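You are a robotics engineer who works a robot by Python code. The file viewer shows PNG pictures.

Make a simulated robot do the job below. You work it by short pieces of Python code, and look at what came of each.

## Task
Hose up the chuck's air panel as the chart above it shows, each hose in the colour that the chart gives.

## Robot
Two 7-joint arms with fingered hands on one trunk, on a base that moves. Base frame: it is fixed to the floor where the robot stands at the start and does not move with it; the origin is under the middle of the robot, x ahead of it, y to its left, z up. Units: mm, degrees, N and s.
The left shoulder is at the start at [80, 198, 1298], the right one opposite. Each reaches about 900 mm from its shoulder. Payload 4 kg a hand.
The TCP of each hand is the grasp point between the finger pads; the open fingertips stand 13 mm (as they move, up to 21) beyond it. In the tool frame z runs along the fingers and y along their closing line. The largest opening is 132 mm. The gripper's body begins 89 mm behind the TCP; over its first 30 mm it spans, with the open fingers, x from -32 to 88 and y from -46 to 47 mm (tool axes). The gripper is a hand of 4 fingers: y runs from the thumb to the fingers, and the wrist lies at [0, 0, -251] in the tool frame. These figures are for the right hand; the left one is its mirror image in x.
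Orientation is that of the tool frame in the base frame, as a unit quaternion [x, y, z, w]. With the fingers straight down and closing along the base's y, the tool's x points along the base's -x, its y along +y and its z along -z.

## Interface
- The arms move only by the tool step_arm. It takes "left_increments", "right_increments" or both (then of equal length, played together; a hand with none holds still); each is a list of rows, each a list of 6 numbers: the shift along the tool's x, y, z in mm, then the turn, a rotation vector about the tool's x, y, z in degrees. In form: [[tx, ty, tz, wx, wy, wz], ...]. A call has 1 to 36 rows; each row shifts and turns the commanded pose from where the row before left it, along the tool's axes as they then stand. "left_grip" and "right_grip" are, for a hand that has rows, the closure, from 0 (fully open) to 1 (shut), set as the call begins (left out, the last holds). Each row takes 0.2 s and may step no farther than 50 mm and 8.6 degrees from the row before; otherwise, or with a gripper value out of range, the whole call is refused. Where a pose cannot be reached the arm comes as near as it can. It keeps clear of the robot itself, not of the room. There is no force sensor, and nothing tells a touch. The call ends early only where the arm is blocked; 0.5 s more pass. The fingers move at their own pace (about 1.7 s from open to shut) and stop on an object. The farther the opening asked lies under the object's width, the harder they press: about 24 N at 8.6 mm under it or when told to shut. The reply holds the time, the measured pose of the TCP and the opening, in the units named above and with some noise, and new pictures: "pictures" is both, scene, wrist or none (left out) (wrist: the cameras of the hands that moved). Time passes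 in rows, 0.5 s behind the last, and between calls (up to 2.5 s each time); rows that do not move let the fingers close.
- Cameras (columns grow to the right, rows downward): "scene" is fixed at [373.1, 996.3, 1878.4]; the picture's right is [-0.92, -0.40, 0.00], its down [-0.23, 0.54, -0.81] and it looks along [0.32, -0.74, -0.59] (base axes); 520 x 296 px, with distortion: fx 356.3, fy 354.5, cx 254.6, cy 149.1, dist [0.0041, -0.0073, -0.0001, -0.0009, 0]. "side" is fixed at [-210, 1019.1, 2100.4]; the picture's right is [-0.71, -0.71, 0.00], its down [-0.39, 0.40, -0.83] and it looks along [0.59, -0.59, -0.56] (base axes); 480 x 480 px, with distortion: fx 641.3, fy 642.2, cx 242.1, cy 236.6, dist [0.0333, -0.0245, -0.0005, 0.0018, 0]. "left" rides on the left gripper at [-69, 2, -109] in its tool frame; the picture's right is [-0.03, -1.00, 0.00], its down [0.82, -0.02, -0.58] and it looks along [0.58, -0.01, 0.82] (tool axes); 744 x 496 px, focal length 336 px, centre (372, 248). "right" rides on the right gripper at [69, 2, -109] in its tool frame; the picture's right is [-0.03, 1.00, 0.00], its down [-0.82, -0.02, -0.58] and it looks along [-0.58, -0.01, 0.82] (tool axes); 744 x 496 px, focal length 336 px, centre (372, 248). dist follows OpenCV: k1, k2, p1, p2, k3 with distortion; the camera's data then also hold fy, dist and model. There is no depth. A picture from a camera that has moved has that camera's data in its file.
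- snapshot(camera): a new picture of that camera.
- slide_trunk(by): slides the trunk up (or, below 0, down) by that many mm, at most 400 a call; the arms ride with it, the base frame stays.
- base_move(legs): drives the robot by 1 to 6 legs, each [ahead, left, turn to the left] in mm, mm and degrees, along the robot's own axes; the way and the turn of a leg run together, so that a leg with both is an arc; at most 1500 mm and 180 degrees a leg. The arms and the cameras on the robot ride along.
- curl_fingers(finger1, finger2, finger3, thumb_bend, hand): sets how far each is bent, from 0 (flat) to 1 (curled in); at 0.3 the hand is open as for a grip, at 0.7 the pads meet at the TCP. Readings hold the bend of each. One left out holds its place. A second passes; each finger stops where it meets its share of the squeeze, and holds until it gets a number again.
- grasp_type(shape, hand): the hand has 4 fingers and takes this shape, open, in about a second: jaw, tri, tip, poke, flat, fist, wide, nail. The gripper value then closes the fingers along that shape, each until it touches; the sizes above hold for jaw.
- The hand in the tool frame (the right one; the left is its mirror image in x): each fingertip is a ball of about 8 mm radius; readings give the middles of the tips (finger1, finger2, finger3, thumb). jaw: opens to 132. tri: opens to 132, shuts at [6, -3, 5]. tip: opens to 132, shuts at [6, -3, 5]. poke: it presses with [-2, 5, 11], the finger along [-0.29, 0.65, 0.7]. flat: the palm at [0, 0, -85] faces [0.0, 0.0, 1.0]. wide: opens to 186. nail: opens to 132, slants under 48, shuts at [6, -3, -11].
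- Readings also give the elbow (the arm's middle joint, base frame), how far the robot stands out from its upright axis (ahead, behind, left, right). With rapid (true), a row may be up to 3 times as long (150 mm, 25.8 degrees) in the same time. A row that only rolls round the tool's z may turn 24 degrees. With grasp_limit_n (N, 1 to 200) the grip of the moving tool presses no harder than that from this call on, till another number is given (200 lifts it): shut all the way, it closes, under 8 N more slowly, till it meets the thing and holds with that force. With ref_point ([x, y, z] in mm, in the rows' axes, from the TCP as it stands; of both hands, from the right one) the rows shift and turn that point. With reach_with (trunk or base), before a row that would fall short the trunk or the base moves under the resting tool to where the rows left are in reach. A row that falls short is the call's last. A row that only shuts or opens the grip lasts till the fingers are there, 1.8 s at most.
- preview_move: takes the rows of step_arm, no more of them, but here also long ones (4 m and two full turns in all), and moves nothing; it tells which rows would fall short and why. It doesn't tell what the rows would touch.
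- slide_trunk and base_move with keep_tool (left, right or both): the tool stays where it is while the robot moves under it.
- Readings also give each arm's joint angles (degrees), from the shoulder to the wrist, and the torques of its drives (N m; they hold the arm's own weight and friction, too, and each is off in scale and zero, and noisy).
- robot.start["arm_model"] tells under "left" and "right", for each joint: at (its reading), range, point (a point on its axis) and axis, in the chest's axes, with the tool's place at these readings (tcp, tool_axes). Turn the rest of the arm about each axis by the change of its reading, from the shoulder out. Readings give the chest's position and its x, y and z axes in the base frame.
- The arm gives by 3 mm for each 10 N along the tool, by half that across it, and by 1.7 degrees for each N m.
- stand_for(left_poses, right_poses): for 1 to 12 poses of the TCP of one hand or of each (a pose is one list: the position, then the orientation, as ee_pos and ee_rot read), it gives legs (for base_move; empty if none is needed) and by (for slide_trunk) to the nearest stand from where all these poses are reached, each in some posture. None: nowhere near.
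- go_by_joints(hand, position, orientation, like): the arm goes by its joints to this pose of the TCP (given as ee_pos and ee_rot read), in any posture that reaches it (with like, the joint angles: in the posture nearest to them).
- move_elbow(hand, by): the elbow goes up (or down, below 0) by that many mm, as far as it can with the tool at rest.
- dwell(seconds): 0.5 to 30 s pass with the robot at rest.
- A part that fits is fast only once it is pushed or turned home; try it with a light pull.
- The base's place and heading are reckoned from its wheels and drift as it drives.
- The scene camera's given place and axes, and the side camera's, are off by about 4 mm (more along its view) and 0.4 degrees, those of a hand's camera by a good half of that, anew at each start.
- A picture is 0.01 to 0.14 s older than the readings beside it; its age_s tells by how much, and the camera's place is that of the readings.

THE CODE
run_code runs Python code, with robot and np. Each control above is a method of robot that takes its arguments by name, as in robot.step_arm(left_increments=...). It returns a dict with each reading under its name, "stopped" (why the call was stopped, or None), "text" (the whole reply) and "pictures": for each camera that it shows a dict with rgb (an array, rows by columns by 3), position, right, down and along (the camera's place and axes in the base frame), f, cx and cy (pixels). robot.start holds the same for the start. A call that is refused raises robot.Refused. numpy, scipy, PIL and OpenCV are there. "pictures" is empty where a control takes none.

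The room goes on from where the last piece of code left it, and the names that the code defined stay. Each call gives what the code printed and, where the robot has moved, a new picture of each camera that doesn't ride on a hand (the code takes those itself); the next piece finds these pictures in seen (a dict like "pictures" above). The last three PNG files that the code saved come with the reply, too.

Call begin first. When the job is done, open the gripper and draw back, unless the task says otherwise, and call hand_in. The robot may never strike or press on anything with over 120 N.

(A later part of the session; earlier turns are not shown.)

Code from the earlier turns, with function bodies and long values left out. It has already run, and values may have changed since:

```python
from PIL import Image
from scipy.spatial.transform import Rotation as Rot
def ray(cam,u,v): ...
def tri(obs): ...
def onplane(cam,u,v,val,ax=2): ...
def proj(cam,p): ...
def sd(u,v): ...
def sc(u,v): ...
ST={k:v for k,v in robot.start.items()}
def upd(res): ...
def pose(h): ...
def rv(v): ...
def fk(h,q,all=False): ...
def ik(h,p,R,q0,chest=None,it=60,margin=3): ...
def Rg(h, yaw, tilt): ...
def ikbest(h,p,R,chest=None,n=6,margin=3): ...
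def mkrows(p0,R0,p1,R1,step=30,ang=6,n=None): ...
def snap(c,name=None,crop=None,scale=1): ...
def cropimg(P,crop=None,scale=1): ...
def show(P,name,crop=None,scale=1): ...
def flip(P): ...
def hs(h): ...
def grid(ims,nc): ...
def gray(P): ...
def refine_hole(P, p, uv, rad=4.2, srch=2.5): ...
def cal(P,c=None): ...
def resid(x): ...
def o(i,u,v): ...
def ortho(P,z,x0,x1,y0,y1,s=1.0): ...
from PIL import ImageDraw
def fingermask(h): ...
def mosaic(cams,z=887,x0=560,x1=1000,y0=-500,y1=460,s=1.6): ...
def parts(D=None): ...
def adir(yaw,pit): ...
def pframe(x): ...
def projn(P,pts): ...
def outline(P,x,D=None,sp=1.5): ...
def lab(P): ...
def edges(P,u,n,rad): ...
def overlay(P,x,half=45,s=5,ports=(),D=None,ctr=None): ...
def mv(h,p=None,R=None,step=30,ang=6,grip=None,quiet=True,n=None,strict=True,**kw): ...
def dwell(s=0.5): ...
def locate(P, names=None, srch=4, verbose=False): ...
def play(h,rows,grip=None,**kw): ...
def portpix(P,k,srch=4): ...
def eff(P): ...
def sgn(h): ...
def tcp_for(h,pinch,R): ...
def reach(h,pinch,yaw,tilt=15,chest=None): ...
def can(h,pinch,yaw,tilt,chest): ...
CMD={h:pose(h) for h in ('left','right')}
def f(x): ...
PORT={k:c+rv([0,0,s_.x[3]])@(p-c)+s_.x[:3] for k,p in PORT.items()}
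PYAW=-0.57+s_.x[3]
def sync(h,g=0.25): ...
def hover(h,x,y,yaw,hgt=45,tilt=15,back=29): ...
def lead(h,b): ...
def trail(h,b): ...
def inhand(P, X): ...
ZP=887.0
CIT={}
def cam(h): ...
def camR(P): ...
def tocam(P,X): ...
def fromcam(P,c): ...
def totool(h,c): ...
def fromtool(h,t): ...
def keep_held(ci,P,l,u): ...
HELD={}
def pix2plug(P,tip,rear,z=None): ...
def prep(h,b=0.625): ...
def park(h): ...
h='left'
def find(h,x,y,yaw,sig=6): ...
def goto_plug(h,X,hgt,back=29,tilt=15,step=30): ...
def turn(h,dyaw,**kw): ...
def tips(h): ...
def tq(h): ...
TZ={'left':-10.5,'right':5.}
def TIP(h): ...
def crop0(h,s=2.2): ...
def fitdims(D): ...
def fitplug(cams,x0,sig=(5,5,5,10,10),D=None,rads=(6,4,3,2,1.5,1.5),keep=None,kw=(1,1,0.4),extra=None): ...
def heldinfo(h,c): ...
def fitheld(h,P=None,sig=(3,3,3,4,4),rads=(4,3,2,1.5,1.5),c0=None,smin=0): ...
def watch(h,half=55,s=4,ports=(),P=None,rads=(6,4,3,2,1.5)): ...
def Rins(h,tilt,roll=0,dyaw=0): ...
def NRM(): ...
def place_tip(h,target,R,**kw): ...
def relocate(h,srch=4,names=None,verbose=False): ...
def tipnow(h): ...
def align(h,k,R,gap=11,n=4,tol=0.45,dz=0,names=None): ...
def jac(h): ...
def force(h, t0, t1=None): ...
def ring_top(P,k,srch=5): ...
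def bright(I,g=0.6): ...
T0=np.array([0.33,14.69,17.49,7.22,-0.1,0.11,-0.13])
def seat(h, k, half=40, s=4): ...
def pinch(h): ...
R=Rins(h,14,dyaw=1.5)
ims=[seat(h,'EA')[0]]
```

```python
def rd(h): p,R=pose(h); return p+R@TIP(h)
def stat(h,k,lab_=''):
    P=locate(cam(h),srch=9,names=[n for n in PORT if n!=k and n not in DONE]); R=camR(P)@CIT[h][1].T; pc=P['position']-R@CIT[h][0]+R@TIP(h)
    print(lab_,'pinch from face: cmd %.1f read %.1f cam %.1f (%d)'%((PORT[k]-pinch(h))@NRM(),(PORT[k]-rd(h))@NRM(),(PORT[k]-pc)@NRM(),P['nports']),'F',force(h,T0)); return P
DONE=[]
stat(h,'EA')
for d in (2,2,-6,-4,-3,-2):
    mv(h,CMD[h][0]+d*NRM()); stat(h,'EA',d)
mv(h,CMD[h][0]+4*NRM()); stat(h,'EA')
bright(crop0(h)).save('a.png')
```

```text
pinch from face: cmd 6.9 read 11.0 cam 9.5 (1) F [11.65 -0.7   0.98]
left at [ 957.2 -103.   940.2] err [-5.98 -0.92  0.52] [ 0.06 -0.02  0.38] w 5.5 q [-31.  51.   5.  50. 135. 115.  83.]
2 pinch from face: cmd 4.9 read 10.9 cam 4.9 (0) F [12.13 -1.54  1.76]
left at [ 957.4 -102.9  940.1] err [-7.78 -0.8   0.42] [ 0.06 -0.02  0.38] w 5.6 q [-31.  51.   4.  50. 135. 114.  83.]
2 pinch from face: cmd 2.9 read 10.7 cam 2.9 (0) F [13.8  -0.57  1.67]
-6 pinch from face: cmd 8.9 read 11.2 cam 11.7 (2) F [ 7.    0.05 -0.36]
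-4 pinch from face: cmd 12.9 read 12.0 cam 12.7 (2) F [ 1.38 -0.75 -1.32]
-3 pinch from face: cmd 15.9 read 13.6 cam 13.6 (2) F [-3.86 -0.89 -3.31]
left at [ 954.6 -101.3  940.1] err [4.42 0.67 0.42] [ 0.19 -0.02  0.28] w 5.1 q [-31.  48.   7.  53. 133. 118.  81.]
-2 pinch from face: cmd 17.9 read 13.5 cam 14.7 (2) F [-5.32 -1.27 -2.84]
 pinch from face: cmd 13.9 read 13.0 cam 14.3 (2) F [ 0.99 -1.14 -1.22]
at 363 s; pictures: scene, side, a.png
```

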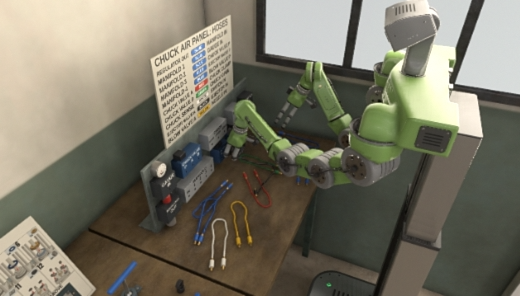

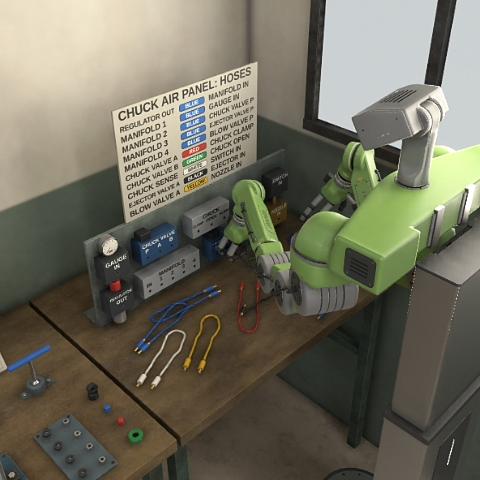

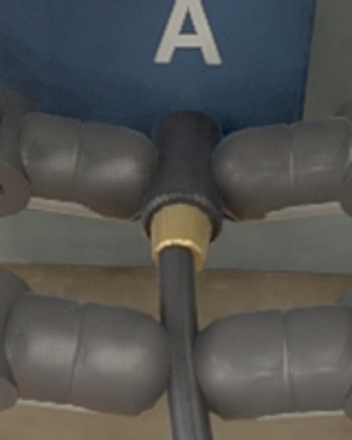

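```python
play(h,[[0]*6],grip=0.81); print(tips(h).ravel())
p,R=CMD[h]; mv(h,p-R[:,2]*28,step=8); mv(h,CMD[h][0]+[-50,0,20],step=20); sync(h)
DONE=['EA']
ims=[bright(cropimg(cam(h)))]
upd(robot.grasp_type(shape='jaw',hand=h))
mv(h,[800,60,1010],Rg(h,0,5)); sync(h); Pl=cam(h)
mv('right',[880,-290,975],Rg('right',70,28),step=30); sync('right'); Pr=relocate('right',srch=6,verbose=True)
X,q=fitplug([Pr],np.r_[PORT['EA']+13.5*NRM(),PYAW,0],sig=(3,.5,.5,2,2),keep=lambda ci,P,l,u:l[:,0]<-13); print(X[:3]-PORT['EA'],X[3:],q)
bright(overlay(Pr,X,35,10,ports=[PORT['EA']],ctr=PORT['EA']-15*NRM())).save('a.png'); grid([ims[0],Pl['rgb'],Pr['rgb']],2).save('b.png')
```

```text
[-19.   21.  -11.2  17.9  21.  -11.4  17.5 -21.2 -11.1 -18.5 -21.3 -11. ]
[('BA', array([ 5.6, -0.3]), 48), ('BP', array([ 4.9, -0.2]), 33), ('M1', array([3.3, 0.6]), 26), ('M2', array([3.3, 0.5]), 29), ('M3', array([3.4, 0.4]), 29), ('M4', array([3.6, 0.5]), 31), ('RG', array([-2.3, -1.3]), 23)]
[13.27 -0.14 -0.12] [-0.22  1.1 ] 0.8435379452175562
at 372 s; pictures: scene, side, a.png, b.png
```

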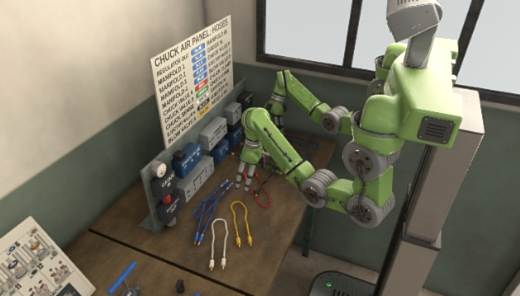

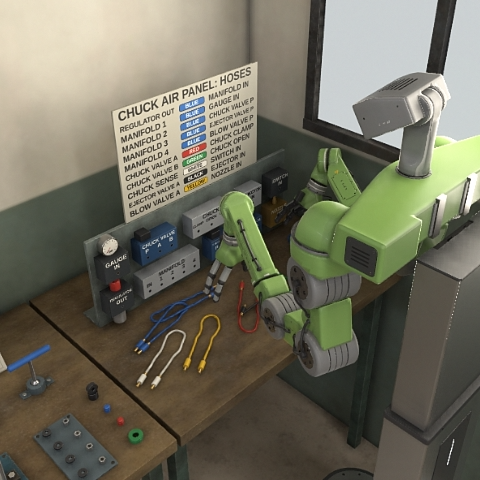

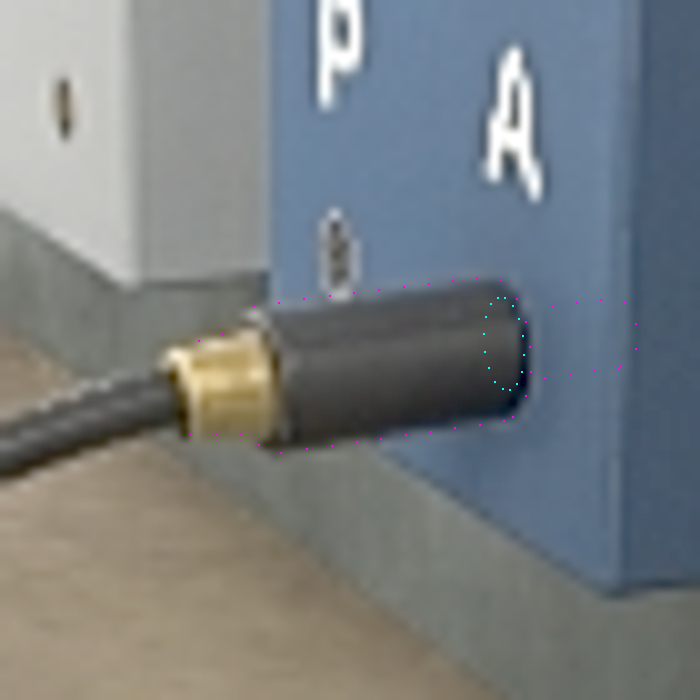

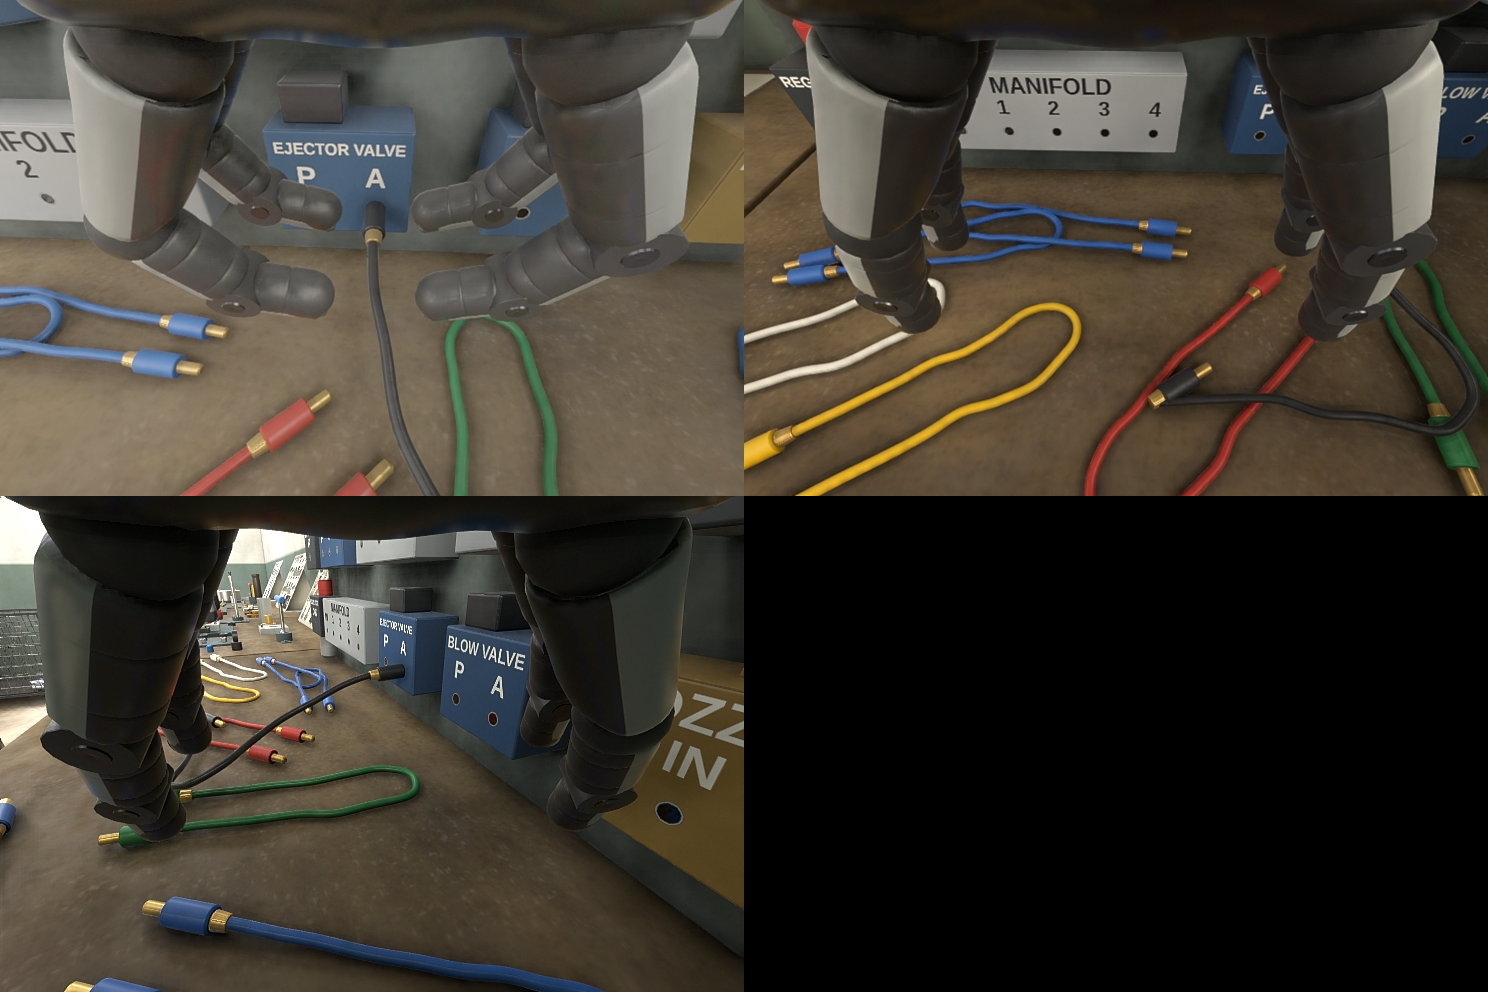

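```python
park('right')
x,y,yaw=pix2plug(Pl,(466,367),(413,399)); print(x,y,yaw)
mv('left',[x-20,y+15,945],Rg('left',-30,0)); Pa=cam('left')
mv('left',[x-10,y+40,945],Rg('left',-90,20)); Pb=cam('left')
def around(P,p,half=90,s=4): c=proj(P,p); return bright(cropimg(P,(int(c[0])-half,int(c[1])-half,int(c[0])+half,int(c[1])+half),s),0.7)
c=np.array([x,y,887])-35*adir(yaw,0)
grid([around(Pa,c),around(Pb,c)],2).save('a.png')
```

```text
807.4120850752057 -2.128244225126295 -60.12501424035797
at 380 s; pictures: scene, side, a.png
```

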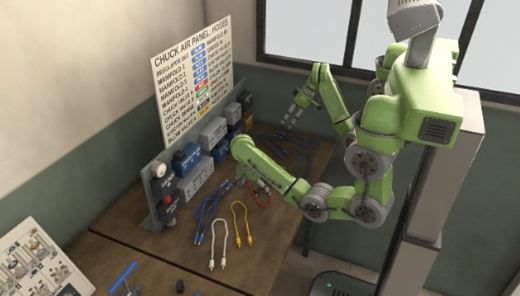

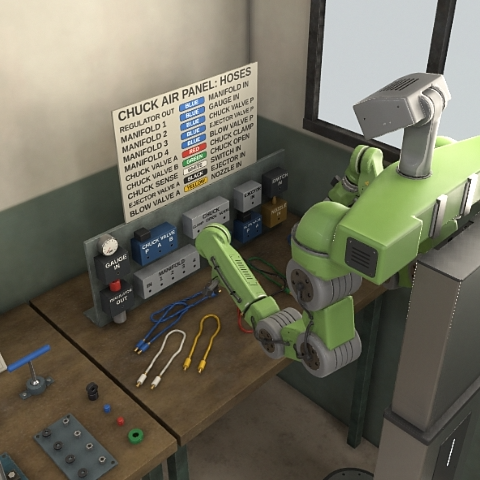

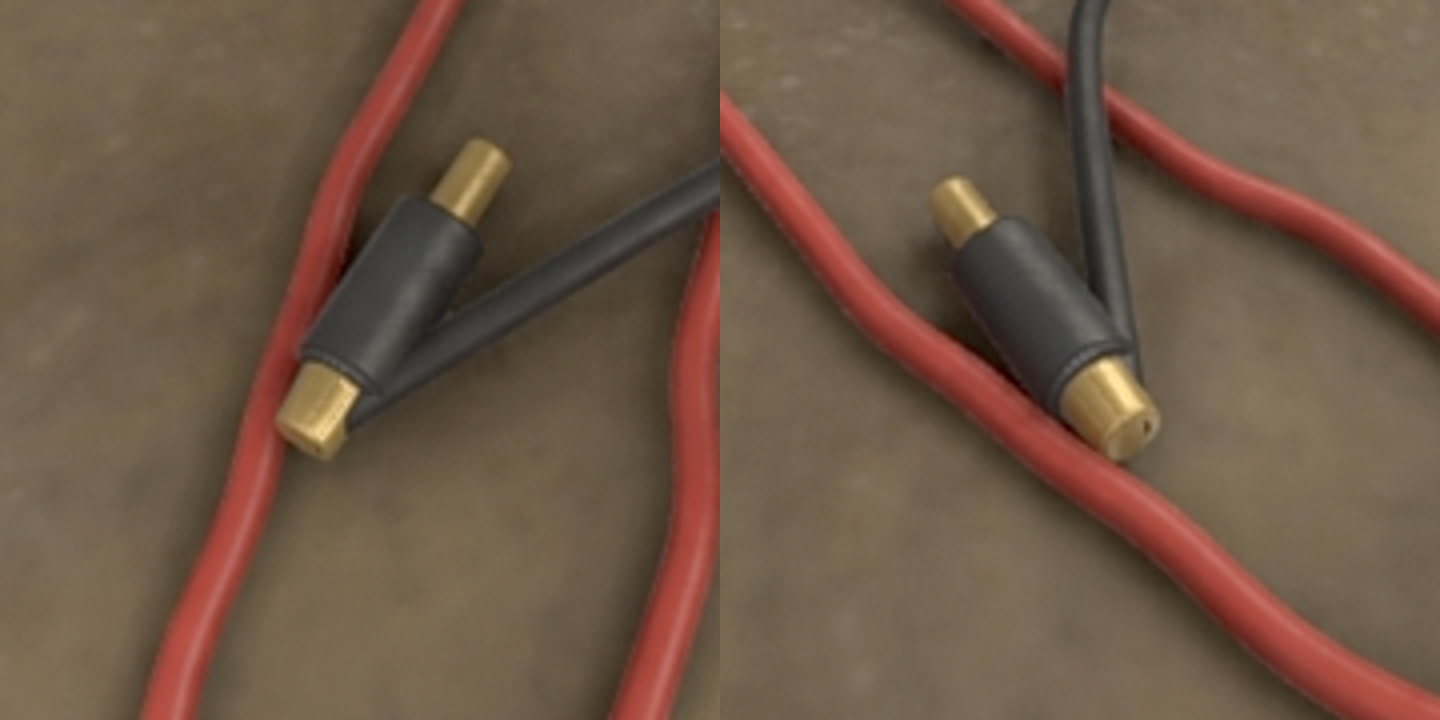

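```python
def trunk(z):
    d=z-ST['chest position'][2]; d=min(d,ST['trunk travel left (down, up)'][1]-1)
    if abs(d)<8: return
    upd(robot.slide_trunk(by=float(d),keep_tool='both'))
    for k in CMD: sync(k,0.6)
def overview(lst=None,name='a.png',s=1.5):
    cams=[]
    for h,ys in (lst or (('left',(60,200,330)),('right',(-80,-230,-350)))):
        if ST[h+'_shape']!='jaw' or ST[h+'_width']<120: upd(robot.grasp_type(shape='jaw',hand=h))
        for y in ys:
            mv(h,[690,y,1040],Rg(h,0,4),step=40,ang=8); sync(h); cams.append(cam(h))
        park(h)
    mosaic(cams,x0=590,s=s).save(name); return cams
mv('left',[780,60,1000],Rg('left',0,10))
trunk(1425); print(ST['chest position'])
OV=overview()
```

```text
[307.8, 0.9, 1339.4]
NOTE ['left hand out of reach, approached as far as the arm can: row 3 (row 3: joint 3, 6 at its end (1 is at the shoulder); short by 18.0 mm and 1.0 degrees)']
left at [ 707.    60.4 1029.1] err [ 17.    0.4 -10.9] [-0.12 -1.39  0.11] w 131.8 q [-25. -38.  90.  72. 102. 165.  38.]
Traceback (most recent call last):
  File "code54", line 17, in <module>
    OV=overview()
  File "code54", line 12, in overview
    mv(h,[690,y,1040],Rg(h,0,4),step=40,ang=8); sync(h); cams.append(cam(h))
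    ~~^^^^^^^^^^^^^^^^^^^^^^^^^^^^^^^^^^^^^^^^
  File "code18", line 22, in mv
    if res.get('short') and strict: raise RuntimeError('fell short')
                                    ^^^^^^^^^^^^^^^^^^^^^^^^^^^^^^^^
RuntimeError: fell short
at 387 s; pictures: scene, side
```

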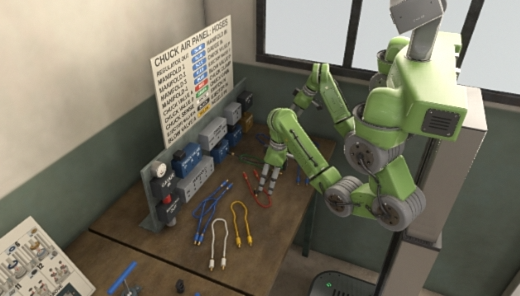

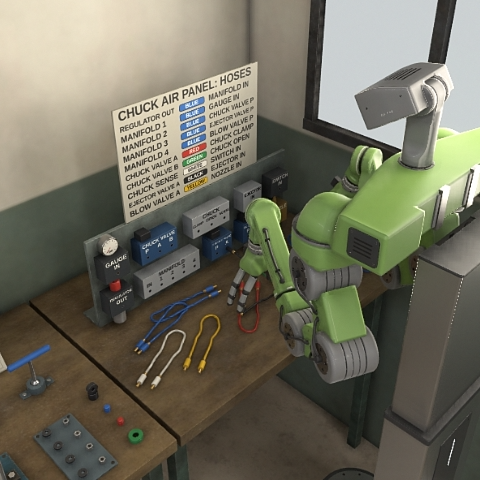

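```python
mv('left',[780,150,1000],Rg('left',0,10)); print(ST['chest position'])
res=upd(robot.slide_trunk(by=70,keep_tool='both')); print([l for l in res['text'].split('\n') if not l.startswith(('left_','right_'))], res['stopped'])
for k in CMD: print(pose(k)[0]-CMD[k][0]); sync(k,0.6)
for cz in (1300,1350,1420):
    print('chest z',cz,'(rows x=600..950, columns y=400..-400; left hand upright, tips on bench / 60 up)')
    for x in range(950,599,-50):
        s=''
        for y in range(400,-401,-100):
            t=''
            for z in (880,940):
                ok=False
                for q7 in (0,):
                    q,e=ik('left',[x,y,z],Rg('left',0,0),[0,10,45,60,135,115,30],[310,0,cz],margin=2,it=40); ok=e<1
                t+='o' if ok else '.'
            s+=t+' '
        print(x,s)
```

```text
[309.2, 0.6, 1346.9]
['time_s: 390.0', 'right hand out of reach, approached as far as the arm can: row 1', 'trunk travel left (down, up): [-766.0, 74.0]', 'robot x, y, heading: [306.4, 3.4, -0.2]', 'stands out: [500.0, 275.0, 275.0, 415.0]', 'chest position: [309.3, 2.2, 1355.8]', 'chest axes: [[1.0, 0.0004, -0.0015], [-0.0004, 1.0, 0.0004], [0.0015, -0.0004, 1.0]]'] None
[-1.1 -1.1  0.9]
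[ 0.53  0.57 -0.57]
chest z 1300 (rows x=600..950, columns y=400..-400; left hand upright, tips on bench / 60 up)
950 oo oo oo oo oo .o .. .. .. 
900 oo oo oo oo oo oo .. .. .. 
850 oo oo oo oo oo oo oo .. .. 
800 oo oo oo oo oo oo oo .. .. 
750 oo oo oo oo oo oo oo oo .. 
700 oo oo oo oo oo oo oo oo .. 
650 oo oo oo oo oo oo oo oo .. 
600 oo oo o. oo oo oo oo oo .o 
chest z 1350 (rows x=600..950, columns y=400..-400; left hand upright, tips on bench / 60 up)
950 oo oo oo oo oo .. .. .. .. 
900 oo oo oo oo oo oo .. .. .. 
850 oo oo oo oo oo oo oo .. .. 
800 oo oo oo oo oo oo oo .. .. 
750 oo oo oo oo oo oo oo .o .. 
700 oo oo oo oo oo oo oo oo .. 
650 oo oo oo oo oo oo oo oo .. 
600 oo oo oo oo oo oo oo oo .. 
chest z 1420 (rows x=600..950, columns y=400..-400; left hand upright, tips on bench / 60 up)
950 .o oo oo oo .o .. .. .. .. 
900 oo oo oo oo oo .o .. .. .. 
850 oo oo oo oo oo oo .. .. .. 
800 oo oo oo oo oo oo oo .. .. 
750 oo oo oo oo oo oo oo .. .. 
700 oo oo oo oo oo oo oo .o .. 
650 oo oo oo oo oo oo oo oo .. 
600 oo oo oo oo oo oo oo oo ..
at 390 s; pictures: scene, side
```

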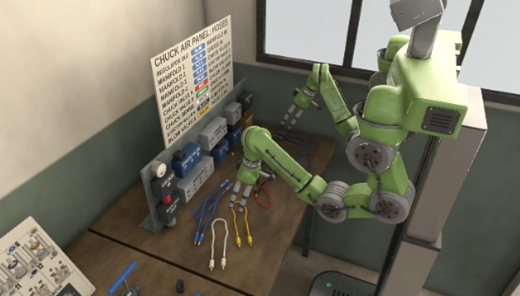

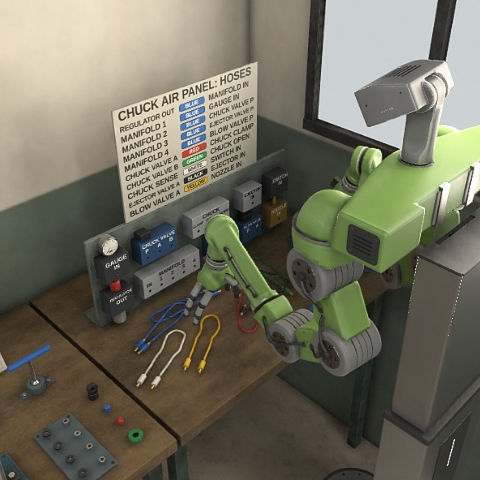

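```python
def park(h):
    p,R=CMD[h]
    if p[2]<1000: mv(h,[min(p[0],880),p[1],1005])
    mv(h,[770,-300*sgn(h),1040],Rg(h,0,15),step=40,ang=8); sync(h,0.4)
def overview(lst=None,name='a.png',s=1.5):
    cams=[]
    for h,ys in (lst or (('left',(40,170,320)),('right',(-80,-220,-350)))):
        if ST[h+'_shape']!='jaw' or ST[h+'_width']<120: upd(robot.grasp_type(shape='jaw',hand=h))
        for y in ys:
            mv(h,[680,y,1000],Rg(h,0,5),step=40,ang=8); sync(h); cams.append(cam(h))
        for y in ys[::-1]:
            mv(h,[810,y,1030],Rg(h,0,3),step=40,ang=8); sync(h); cams.append(cam(h))
        park(h)
    mosaic(cams,x0=590,s=s).save(name); return cams
OV=overview()
```

```text
NOTE ["left hand out of reach, approached as far as the arm can: row 2 (row 2: the arm would meet the robot's body; short by 20.0 mm and 0.0 degrees)"]
left at [ 679.2  226.2 1001.6] err [ -0.8 -93.8   1.6] [-0.23  0.19 -0.01] w 131.8 q [  6. -53.  86.  86. 117. 152.  21.]
Traceback (most recent call last):
  File "code56", line 16, in <module>
    OV=overview()
  File "code56", line 11, in overview
    mv(h,[680,y,1000],Rg(h,0,5),step=40,ang=8); sync(h); cams.append(cam(h))
    ~~^^^^^^^^^^^^^^^^^^^^^^^^^^^^^^^^^^^^^^^^
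  File "code18", line 22, in mv
    if res.get('short') and strict: raise RuntimeError('fell short')
                                    ^^^^^^^^^^^^^^^^^^^^^^^^^^^^^^^^
RuntimeError: fell short
at 394 s; pictures: scene, side
```

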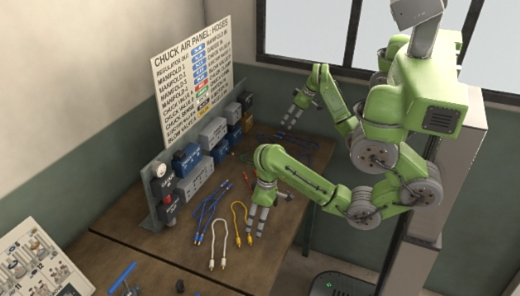

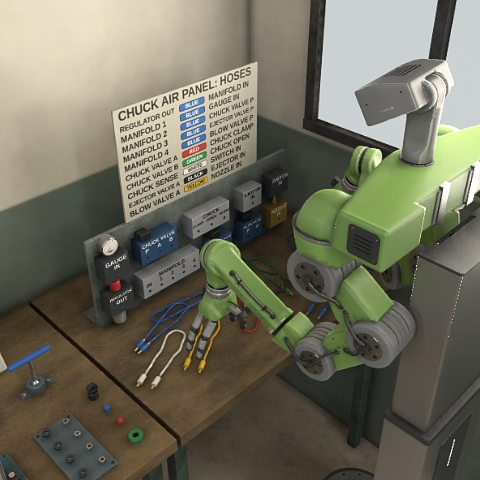

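```python
def prev(h,p,R,step=40,ang=8,frm=None):
    p0,R0=frm or CMD[h]; rows=mkrows(p0,R0,np.array(p,float),R,step,ang)[:36]
    return robot.preview_move(**{h+'_increments':rows})
r_=prev('left',[680,320,1000],Rg('left',0,5)); print(r_)
r_=prev('left',[740,320,1000],Rg('left',0,5)); print(r_)
```

```text
{'stopped': None, 'text': "left hand would fall short: row 1, 2, 3 (row 1: the arm would meet the robot's body; short by 31.0 mm and 0.0 degrees; another posture of the arm reaches the last pose; with reach_with the robot looks for a place from which the rows are in reach)\nleft fingertips at the last pose, as now bent (base frame): [[663.0, 244.0, 991.0], [699.0, 244.0, 995.0], [699.0, 392.0, 994.0], [663.0, 392.0, 992.0]]", 'left hand would fall short': "row 1, 2, 3 (row 1: the arm would meet the robot's body; short by 31.0 mm and 0.0 degrees; another posture of the arm reaches the last pose; with reach_with the robot looks for a place from which the rows are in reach)", 'left fingertips at the last pose, as now bent (base frame)': [[663.0, 244.0, 991.0], [699.0, 244.0, 995.0], [699.0, 392.0, 994.0], [663.0, 392.0, 992.0]], 'pictures': {}}
{'stopped': None, 'text': "left hand would fall short: row 1, 2, 3 (row 1: the arm would meet the robot's body; short by 35.0 mm and 0.0 degrees; another posture of the arm reaches the last pose; with reach_with the robot looks for a place from which the rows are in reach)\nleft fingertips at the last pose, as now bent (base frame): [[723.0, 244.0, 992.0], [759.0, 244.0, 995.0], [759.0, 392.0, 994.0], [723.0, 392.0, 992.0]]", 'left hand would fall short': "row 1, 2, 3 (row 1: the arm would meet the robot's body; short by 35.0 mm and 0.0 degrees; another posture of the arm reaches the last pose; with reach_with the robot looks for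 a place from which the rows are in reach)", 'left fingertips at the last pose, as now bent (base frame)': [[723.0, 244.0, 992.0], [759.0, 244.0, 995.0], [759.0, 392.0, 994.0], [723.0, 392.0, 992.0]], 'pictures': {}}
at 394 s; pictures: scene, side
```

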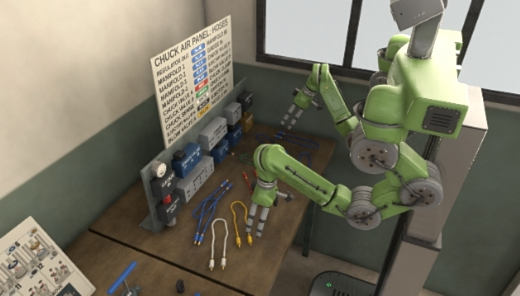

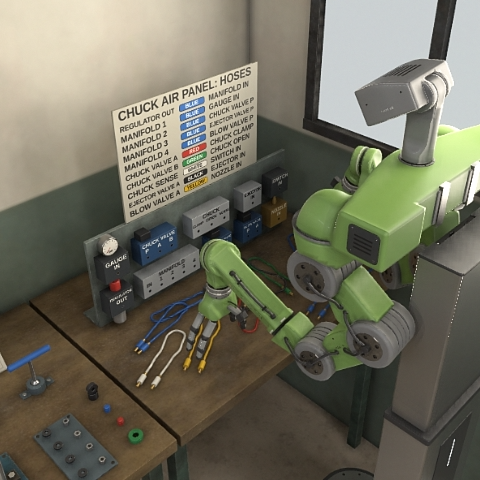

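```python
def mv(h,p=None,R=None,step=30,ang=6,grip=None,quiet=True,n=None,strict=True,check=True,tol=3.5,**kw):
    p0,R0=CMD[h]; p=p0 if p is None else np.array(p,float); R=R0 if R is None else R
    rows=mkrows(p0,R0,p,R,step,ang,n)
    if check and (np.linalg.norm(p-p0)>12 or len(rows)>2):
        r_=robot.preview_move(**{h+'_increments':rows if len(rows)<=36 else mkrows(p0,R0,p,R,n=36)})
        if 'fall short' in r_['text']: raise RuntimeError('preview: '+r_['text'].split('\n')[0]+' | to '+str(p))
    res=play(h,rows,grip,**kw)
    p1,R1=pose(h); e=p1-p; ea=Rot.from_matrix(R1@R.T).as_rotvec(degrees=True)
    if not quiet or np.linalg.norm(e)>tol or np.linalg.norm(ea)>2: print(h,'at',p1,'err',e,ea,'w',ST[h+'_width'],'q',np.round(ST[h+'_joint angles']))
    if res.get('short') and strict: raise RuntimeError('fell short')
    return res
mv('left',[760,200,1010]); sync('left',0.5)
def overview(lst=None,name='a.png',s=1.5,xs=(735,830)):
    cams=[]
    for h,ys in (lst or (('left',(40,170,320)),('right',(-80,-220,-350)))):
        if ST[h+'_shape']!='jaw' or ST[h+'_width']<120: upd(robot.grasp_type(shape='jaw',hand=h))
        for j,x in enumerate(xs):
            for y in (ys if j%2==0 else ys[::-1]):
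                mv(h,[x,y,1020],Rg(h,0,1),step=40,ang=8); sync(h); cams.append(cam(h))
        park(h)
    mosaic(cams,x0=620,s=s).save(name); return cams
OV=overview()
```

```text
left at [ 733.6   38.2 1017.1] err [-1.4 -1.8 -2.9] [-0.11 -0.38 -0.12] w 131.8 q [-25. -25.  84.  60. 105. 164.  40.]
right at [ 734.5 -217.8 1016.9] err [-0.5  2.2 -3.1] [ 0.23 -0.03  0.23] w 131.0 q [  4. -34.  83.  70. 110. 160.  16.]
right at [ 767.2 -303.1 1039.5] err [-2.8 -3.1 -0.5] [-0.26 -0.29  0.2 ] w 131.0 q [ 19. -28.  71.  83. 126. 146.  15.]
at 418 s; pictures: scene, side, a.png
```

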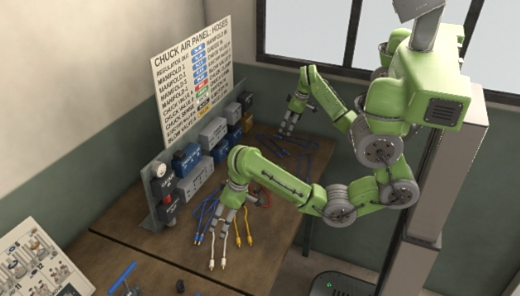

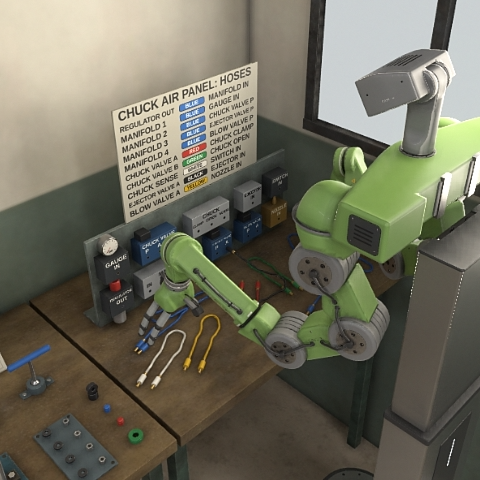

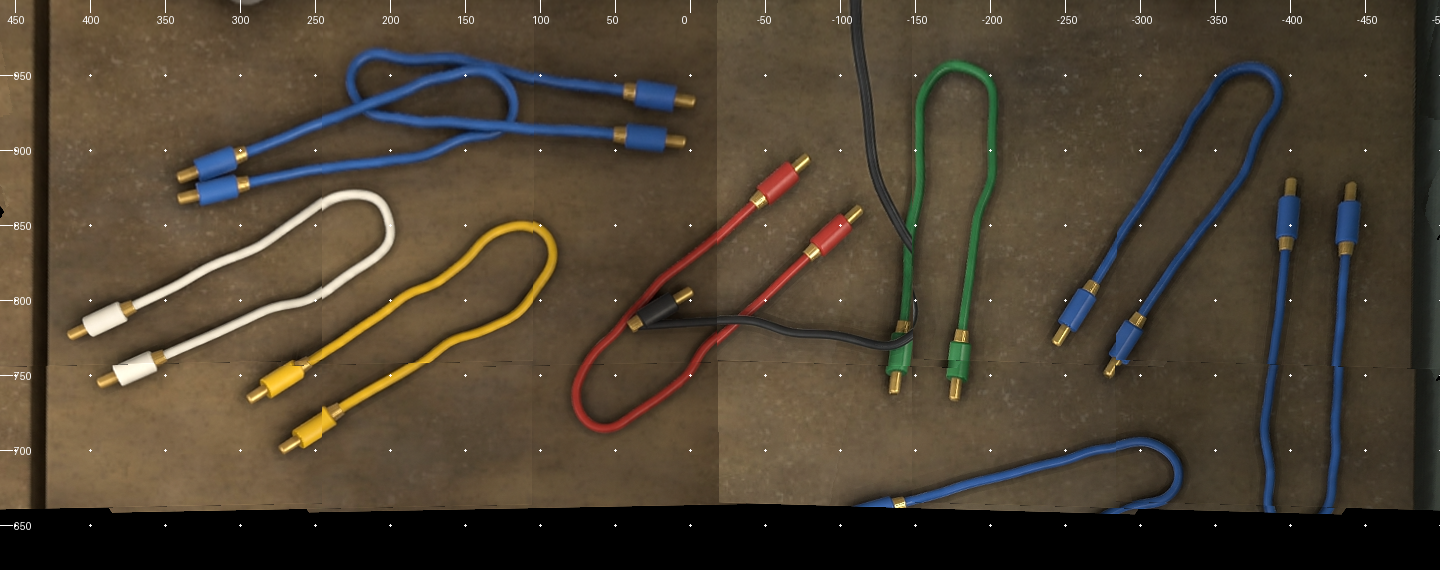

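```python
def curyaw(h):
    R=CMD[h][1]; f=-R[:,0]*sgn(h); y=np.degrees(np.arctan2(f[1],f[0])); q=ST[h+'_joint angles']
    est=(-(q[6]-35)-q[0]) if h=='right' else ((q[6]-35)+q[0])
    return y+360*np.round((est-y)/360)
def go(h,pt,yaw,tilt=0,roll=0,step=30,ang=7,**kw):
    # move the pinch point, turning the wrist the stated way round
    y0=curyaw(h); c0=pinch(h); pt=np.array(pt,float); n=max(1,int(np.ceil(abs(yaw-y0)/80)))
    for i in range(1,n+1):
        f=i/n; R=rv([0,0,y0+(yaw-y0)*f])@rv([roll*f,0,0])@Rg(h,0,tilt*f)
        mv(h,tcp_for(h,c0+(pt-c0)*f,R),R,step=step,ang=ang,**kw)
    sync(h,0.3)
def shape(h,s,g=0.81):
    if ST[h+'_shape']!=s: upd(robot.grasp_type(shape=s,hand=h))
    TZ[h]={'jaw':5.,'nail':-10.5}[s]
    play(h,[[0]*6],grip=g,grasp_limit_n=20)
def crop1(h,s=1.5,box=(230,110,510,390)): return bright(cropimg(hs(h),box,s),0.75)
TZ['left']=5.;TZ['right']=5.
print(curyaw('left'),curyaw('right'))
h='right'; shape(h,'jaw',0.84)
go(h,[714,56,950],-90); go(h,[714,56,915],-90); P=cam(h)
I=cropimg(P); D_=ImageDraw.Draw(I); u,v=proj(P,[714,56,883]); D_.ellipse([u-3,v-3,u+3,v+3],outline='cyan'); I.save('a.png')
print(ST[h+'_joint angles'])
R=Rg(h,-90,0); print(prev(h,tcp_for(h,[640,260,900],R),R)['text'])
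```

```text
4.384375794125277e-15 0.10663466588073162
right at [716.2  77.8 958.4] err [2.2 3.8 3.4] [ 0.16  0.16 -0.24] w 20.4 q [-40.   4.  34.  81. 106. 164. 146.]
[-39.4, 7.7, 19.5, 87.5, 116.1, 152.7, 155.5]
right hand would fall short: row 3, 4, 5, 6 (row 3: joint 7 at its end (1 is at the shoulder); short by 8.0 mm and 0.0 degrees; no clear posture reaches the last pose from here; it does with the base 0.0 mm ahead and 100.0 to the left; it does with the tool turned by [15.0, 0.0, 0.0] degrees about the base axes; with reach_with the robot looks for a place from which the rows are in reach)
right fingertips at the last pose, as now bent (base frame): [[660.0, 296.0, 900.0], [660.0, 260.0, 900.0], [624.0, 260.0, 899.0], [623.0, 296.0, 898.0]]
at 425 s; pictures: scene, side, a.png
```

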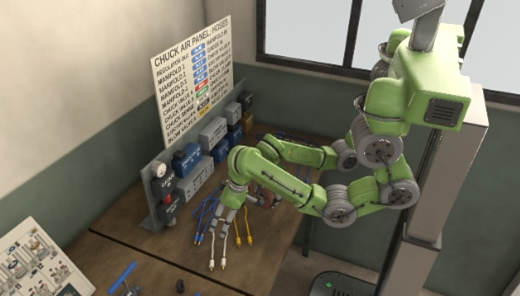

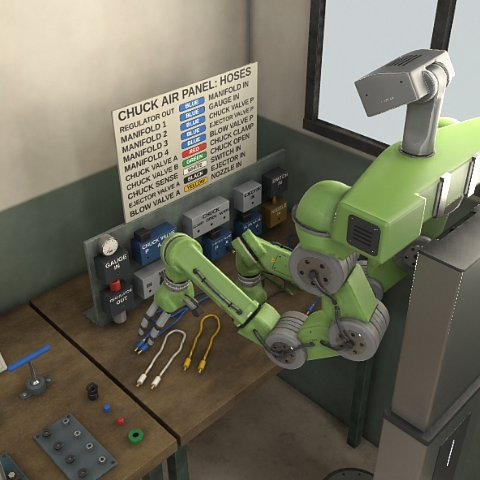

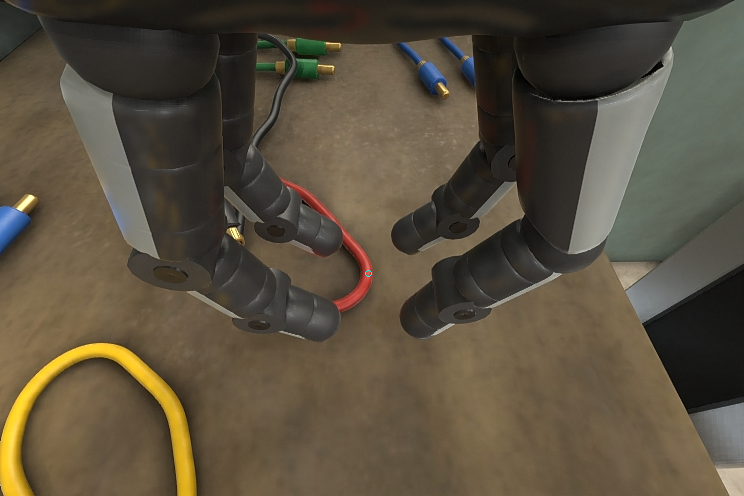

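```python
mv('left',[850,370,1080],Rg('left',0,10))
go(h,[714,56,895],-90); t0=tq(h)
for z in (890,888.7):
    go(h,[714,56,z],-90); print(z,force(h,t0))
play(h,[[0]*6]*2,grip=1.0,grasp_limit_n=10); dwell(0.7); print(tips(h).ravel())
go(h,[714,56,897],-90,step=8); ims=[crop1(h)]
go(h,[665,130,897],-80,step=15); ims.append(crop1(h))
go(h,[640,240,897],-70,step=15); ims.append(crop1(h))
grid(ims,3).save('a.png')
```

```text
890 [-0.24 -0.34 -0.31]
888.7 [ 0.55  1.31 -5.02]
[ 18.4   6.7   7.3 -17.9   5.8   7.2 -18.4  -7.6   7.4  18.1  -4.3   7.5]
Traceback (most recent call last):
  File "code60", line 9, in <module>
    go(h,[640,240,897],-70,step=15); ims.append(crop1(h))
    ~~^^^^^^^^^^^^^^^^^^^^^^^^^^^^^
  File "code59", line 11, in go
    mv(h,tcp_for(h,c0+(pt-c0)*f,R),R,step=step,ang=ang,**kw)
    ~~^^^^^^^^^^^^^^^^^^^^^^^^^^^^^^^^^^^^^^^^^^^^^^^^^^^^^^
  File "code58", line 7, in mv
    if 'fall short' in r_['text']: raise RuntimeError('preview: '+r_['text'].split('\n')[0]+' | to '+str(p))
                                   ^^^^^^^^^^^^^^^^^^^^^^^^^^^^^^^^^^^^^^^^^^^^^^^^^^^^^^^^^^^^^^^^^^^^^^^^^
RuntimeError: preview: right hand would fall short: row 5, 6, 7, 8 (row 5: the arm would meet the other arm; short by 5.0 mm and 0.0 degrees; the last pose is in reach with the trunk moved by 50.0 mm; with reach_with the robot looks for a place from which the rows are in reach) | to [633.84 256.91 902.  ]
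at 434 s; pictures: scene, side
```

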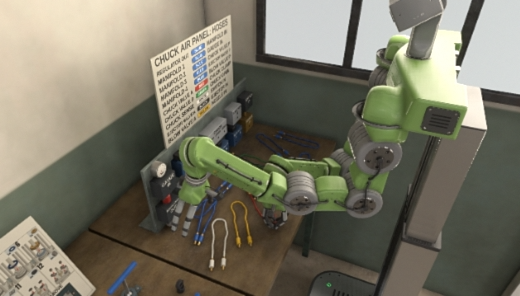

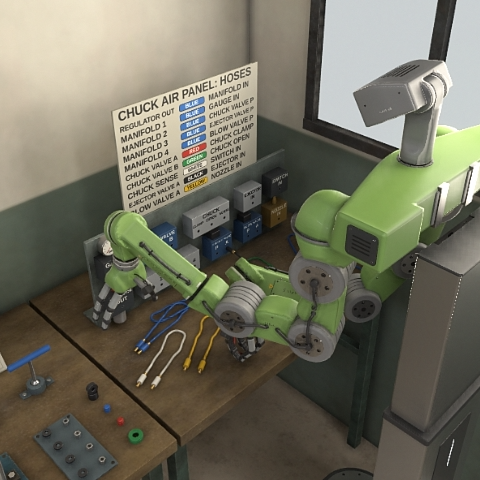

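```python
mv('left',[780,560,1130],Rg('left',30,15))
go(h,[640,240,897],-70,step=15); ims.append(crop1(h))
go(h,[640,240,891],-70); play(h,[[0]*6],grip=0.8); go(h,[640,240,935],-70); ims.append(crop1(h))
go(h,[740,60,990],-20); play(h,[[0]*6],grip=0.0); P=cam(h)
grid(ims,4).save('a.png'); show(P,'b.png')
```

```text
at 448 s; pictures: scene, side, a.png, b.png
```

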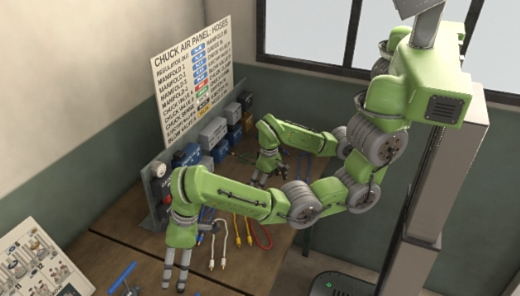

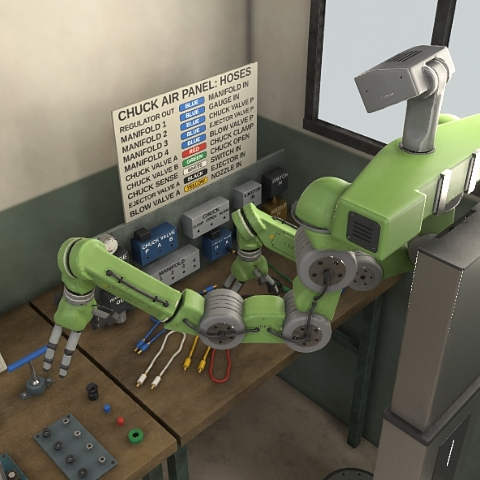

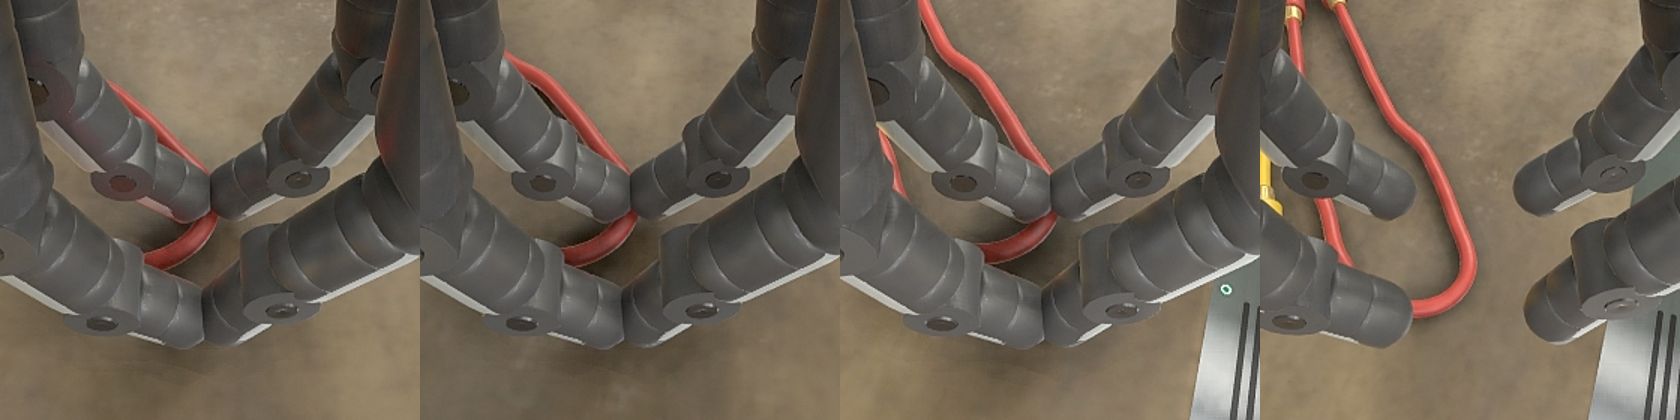

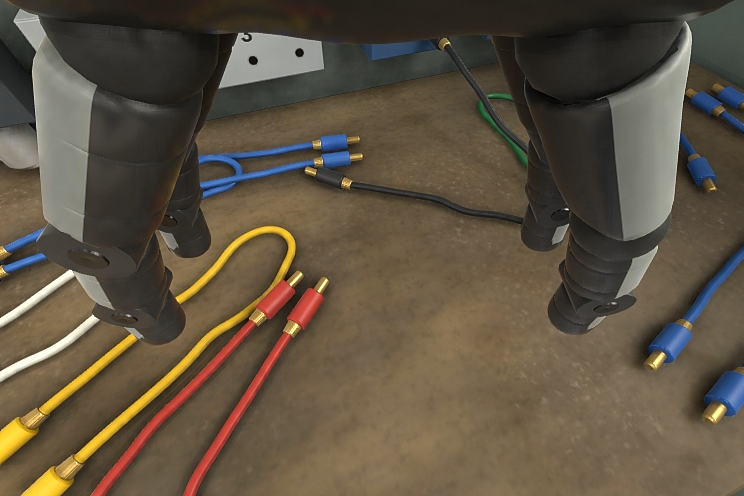

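```python
def approach(h,x,y,yaw,back,z0=None):
    a=lambda X,hg: np.array([X[0],X[1],ZP+hg])-back*adir(X[3],0)
    X=np.array([x,y,ZP,yaw,0.])
    if pinch(h)[2]<ZP+60: go(h,pinch(h)*[1,1,0]+[0,0,ZP+65],curyaw(h))
    go(h,a(X,z0 or 65),yaw,step=40,ang=8); go(h,a(X,35),yaw)
    P=cam(h); best=None
    for dx,dy in [(0,0),(5,0),(-5,0),(0,5),(0,-5)]:
        Xc,q=fitplug([P],X+[dx,dy,0,0,0],sig=(8,8,0.2,12,0.5),rads=(10,8,6,4,3,2,1.5))
        if best is None or q>best[1]+0.03: best=(Xc,q)
        if q>0.6: break
    X,q=best; print('plug',X,'q %.2f'%q)
    if q<0.33: show(P,'a.png'); raise RuntimeError('plug not found')
    go(h,a(X,16),X[3]); P=cam(h); X,q=fitplug([P],X,sig=(3,3,0.2,5,0.5)); print('plug',X,'q %.2f'%q)
    return P,X,a
def touch(h,X,a,hgs,fz=2.0):
    go(h,a(X,hgs[0]+3.5),X[3]); t0=tq(h)
    for hg in hgs:
        R=CMD[h][1]; mv(h,tcp_for(h,a(X,hg),R),R); F=force(h,t0)
        if F[2]<-fz: break
    print('down at %.1f Fz %.1f'%(hg,F[2]))
def jawmove(h,x,y,yaw,path,lift=14,g=0.81,back=29):
    # path: list of (tip x, tip y, yaw[, lift])
    shape(h,'jaw',g); P,X,a=approach(h,x,y,yaw,back); ims=[overlay(P,X,140,1.5)]
    touch(h,X,a,(3,2,1.2))
    play(h,[[0]*6],grip=1.0,grasp_limit_n=7); dwell(1.0)
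    go(h,a(X,lift),X[3],step=8); ims.append(crop1(h))
    for w in path:
        X=np.array([w[0],w[1],ZP,w[2],0]); go(h,a(X,w[3] if len(w)>3 else lift),w[2],step=20,ang=7)
    go(h,a(X,4),X[3],step=10); play(h,[[0]*6],grip=g,grasp_limit_n=20); go(h,a(X,45),X[3],step=15)
    P=cam(h); X,q=fitplug([P],X,sig=(8,8,0.2,12,0.5),rads=(10,8,6,4,3,2,1.5)); print('laid at',X,'q %.2f'%q); ims.append(bright(cropimg(P,None,420/496),0.8))
    Image.fromarray(np.hstack([np.array(i) for i in ims])).save('a.png'); return X
x,y,yaw=pix2plug(P,(305,170),(351,185)); print(x,y,yaw)
XK=jawmove('right',x,y,yaw,[(760,30,100,25),(640,0,135)])
```

```text
907.3043909500861 58.609776650639105 44.36127983286167
plug [905.95  56.85 886.99  43.51   0.01] q 0.63
plug [906.84  57.58 887.    43.69  -0.01] q 0.70
down at 1.2 Fz 0.6
laid at [639.9    0.6  887.   137.11  -0.  ] q 0.04
at 467 s; pictures: scene, side, a.png
```

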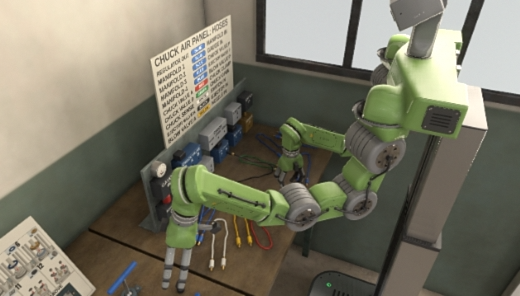

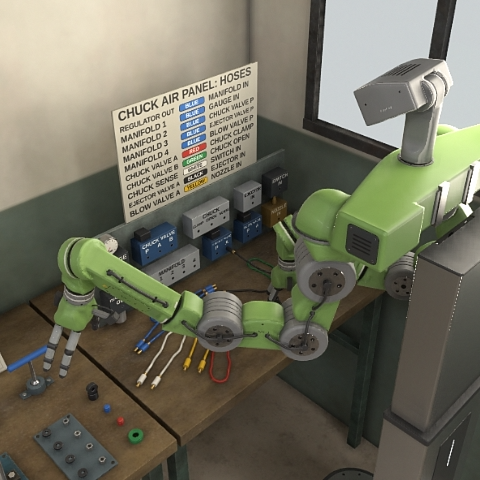

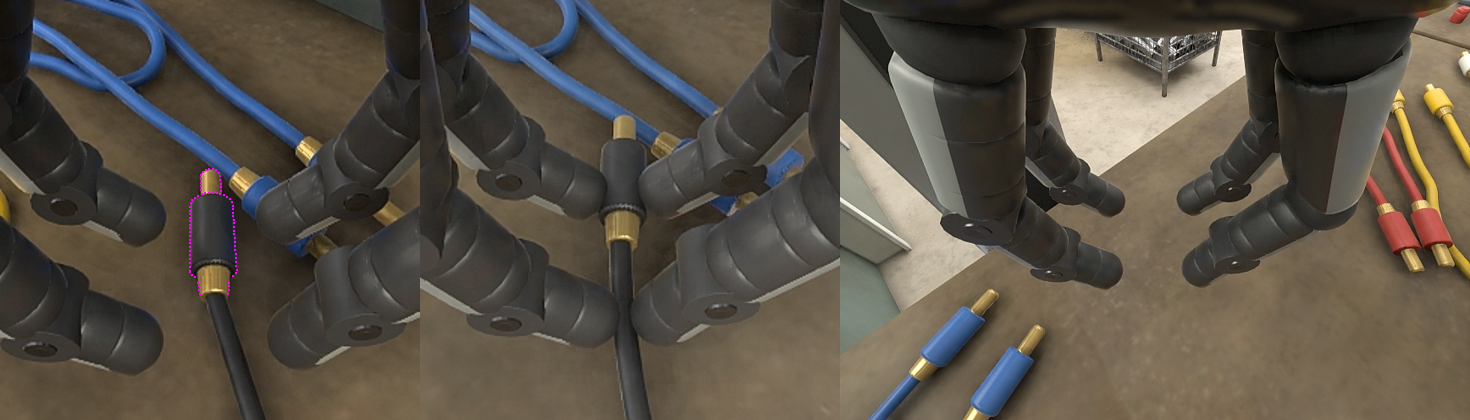

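```python
go(h,[760,-40,1000],0); play(h,[[0]*6],grip=0.0); P=cam(h); show(P,'a.png')
```

```text
at 474 s; pictures: scene, side, a.png
```

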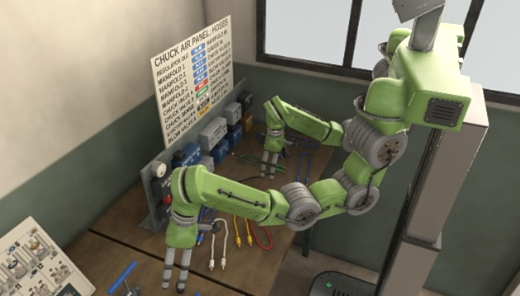

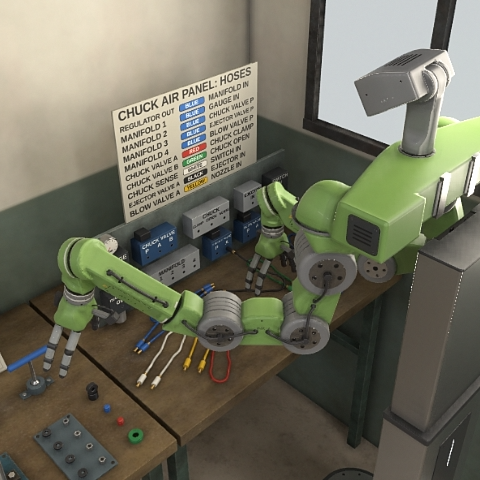

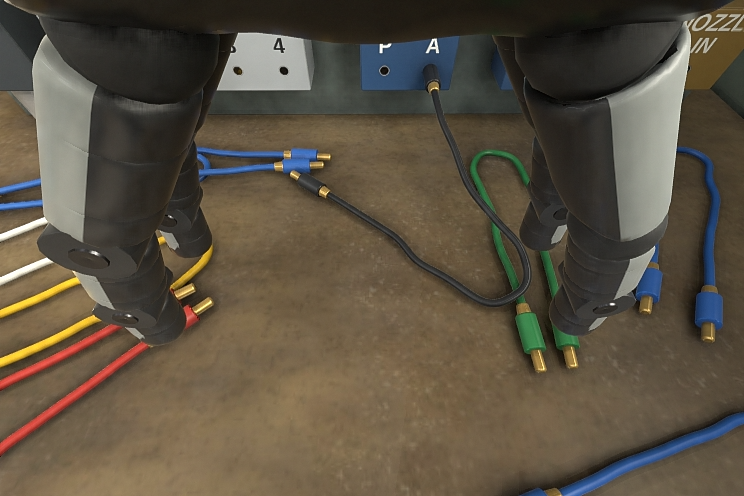

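```python
cams=[P]
go(h,[750,180,1000],0); cams.append(cam(h))
go(h,[770,215,990],110); cams.append(cam(h))
mosaic(cams,x0=590,x1=960,y0=-150,y1=430,s=2).save('a.png'); print(ST[h+'_joint angles'])
```

```text
[-45.5, 28.1, 38.3, 40.4, 128.9, 135.8, -25.3]
at 480 s; pictures: scene, side, a.png
```

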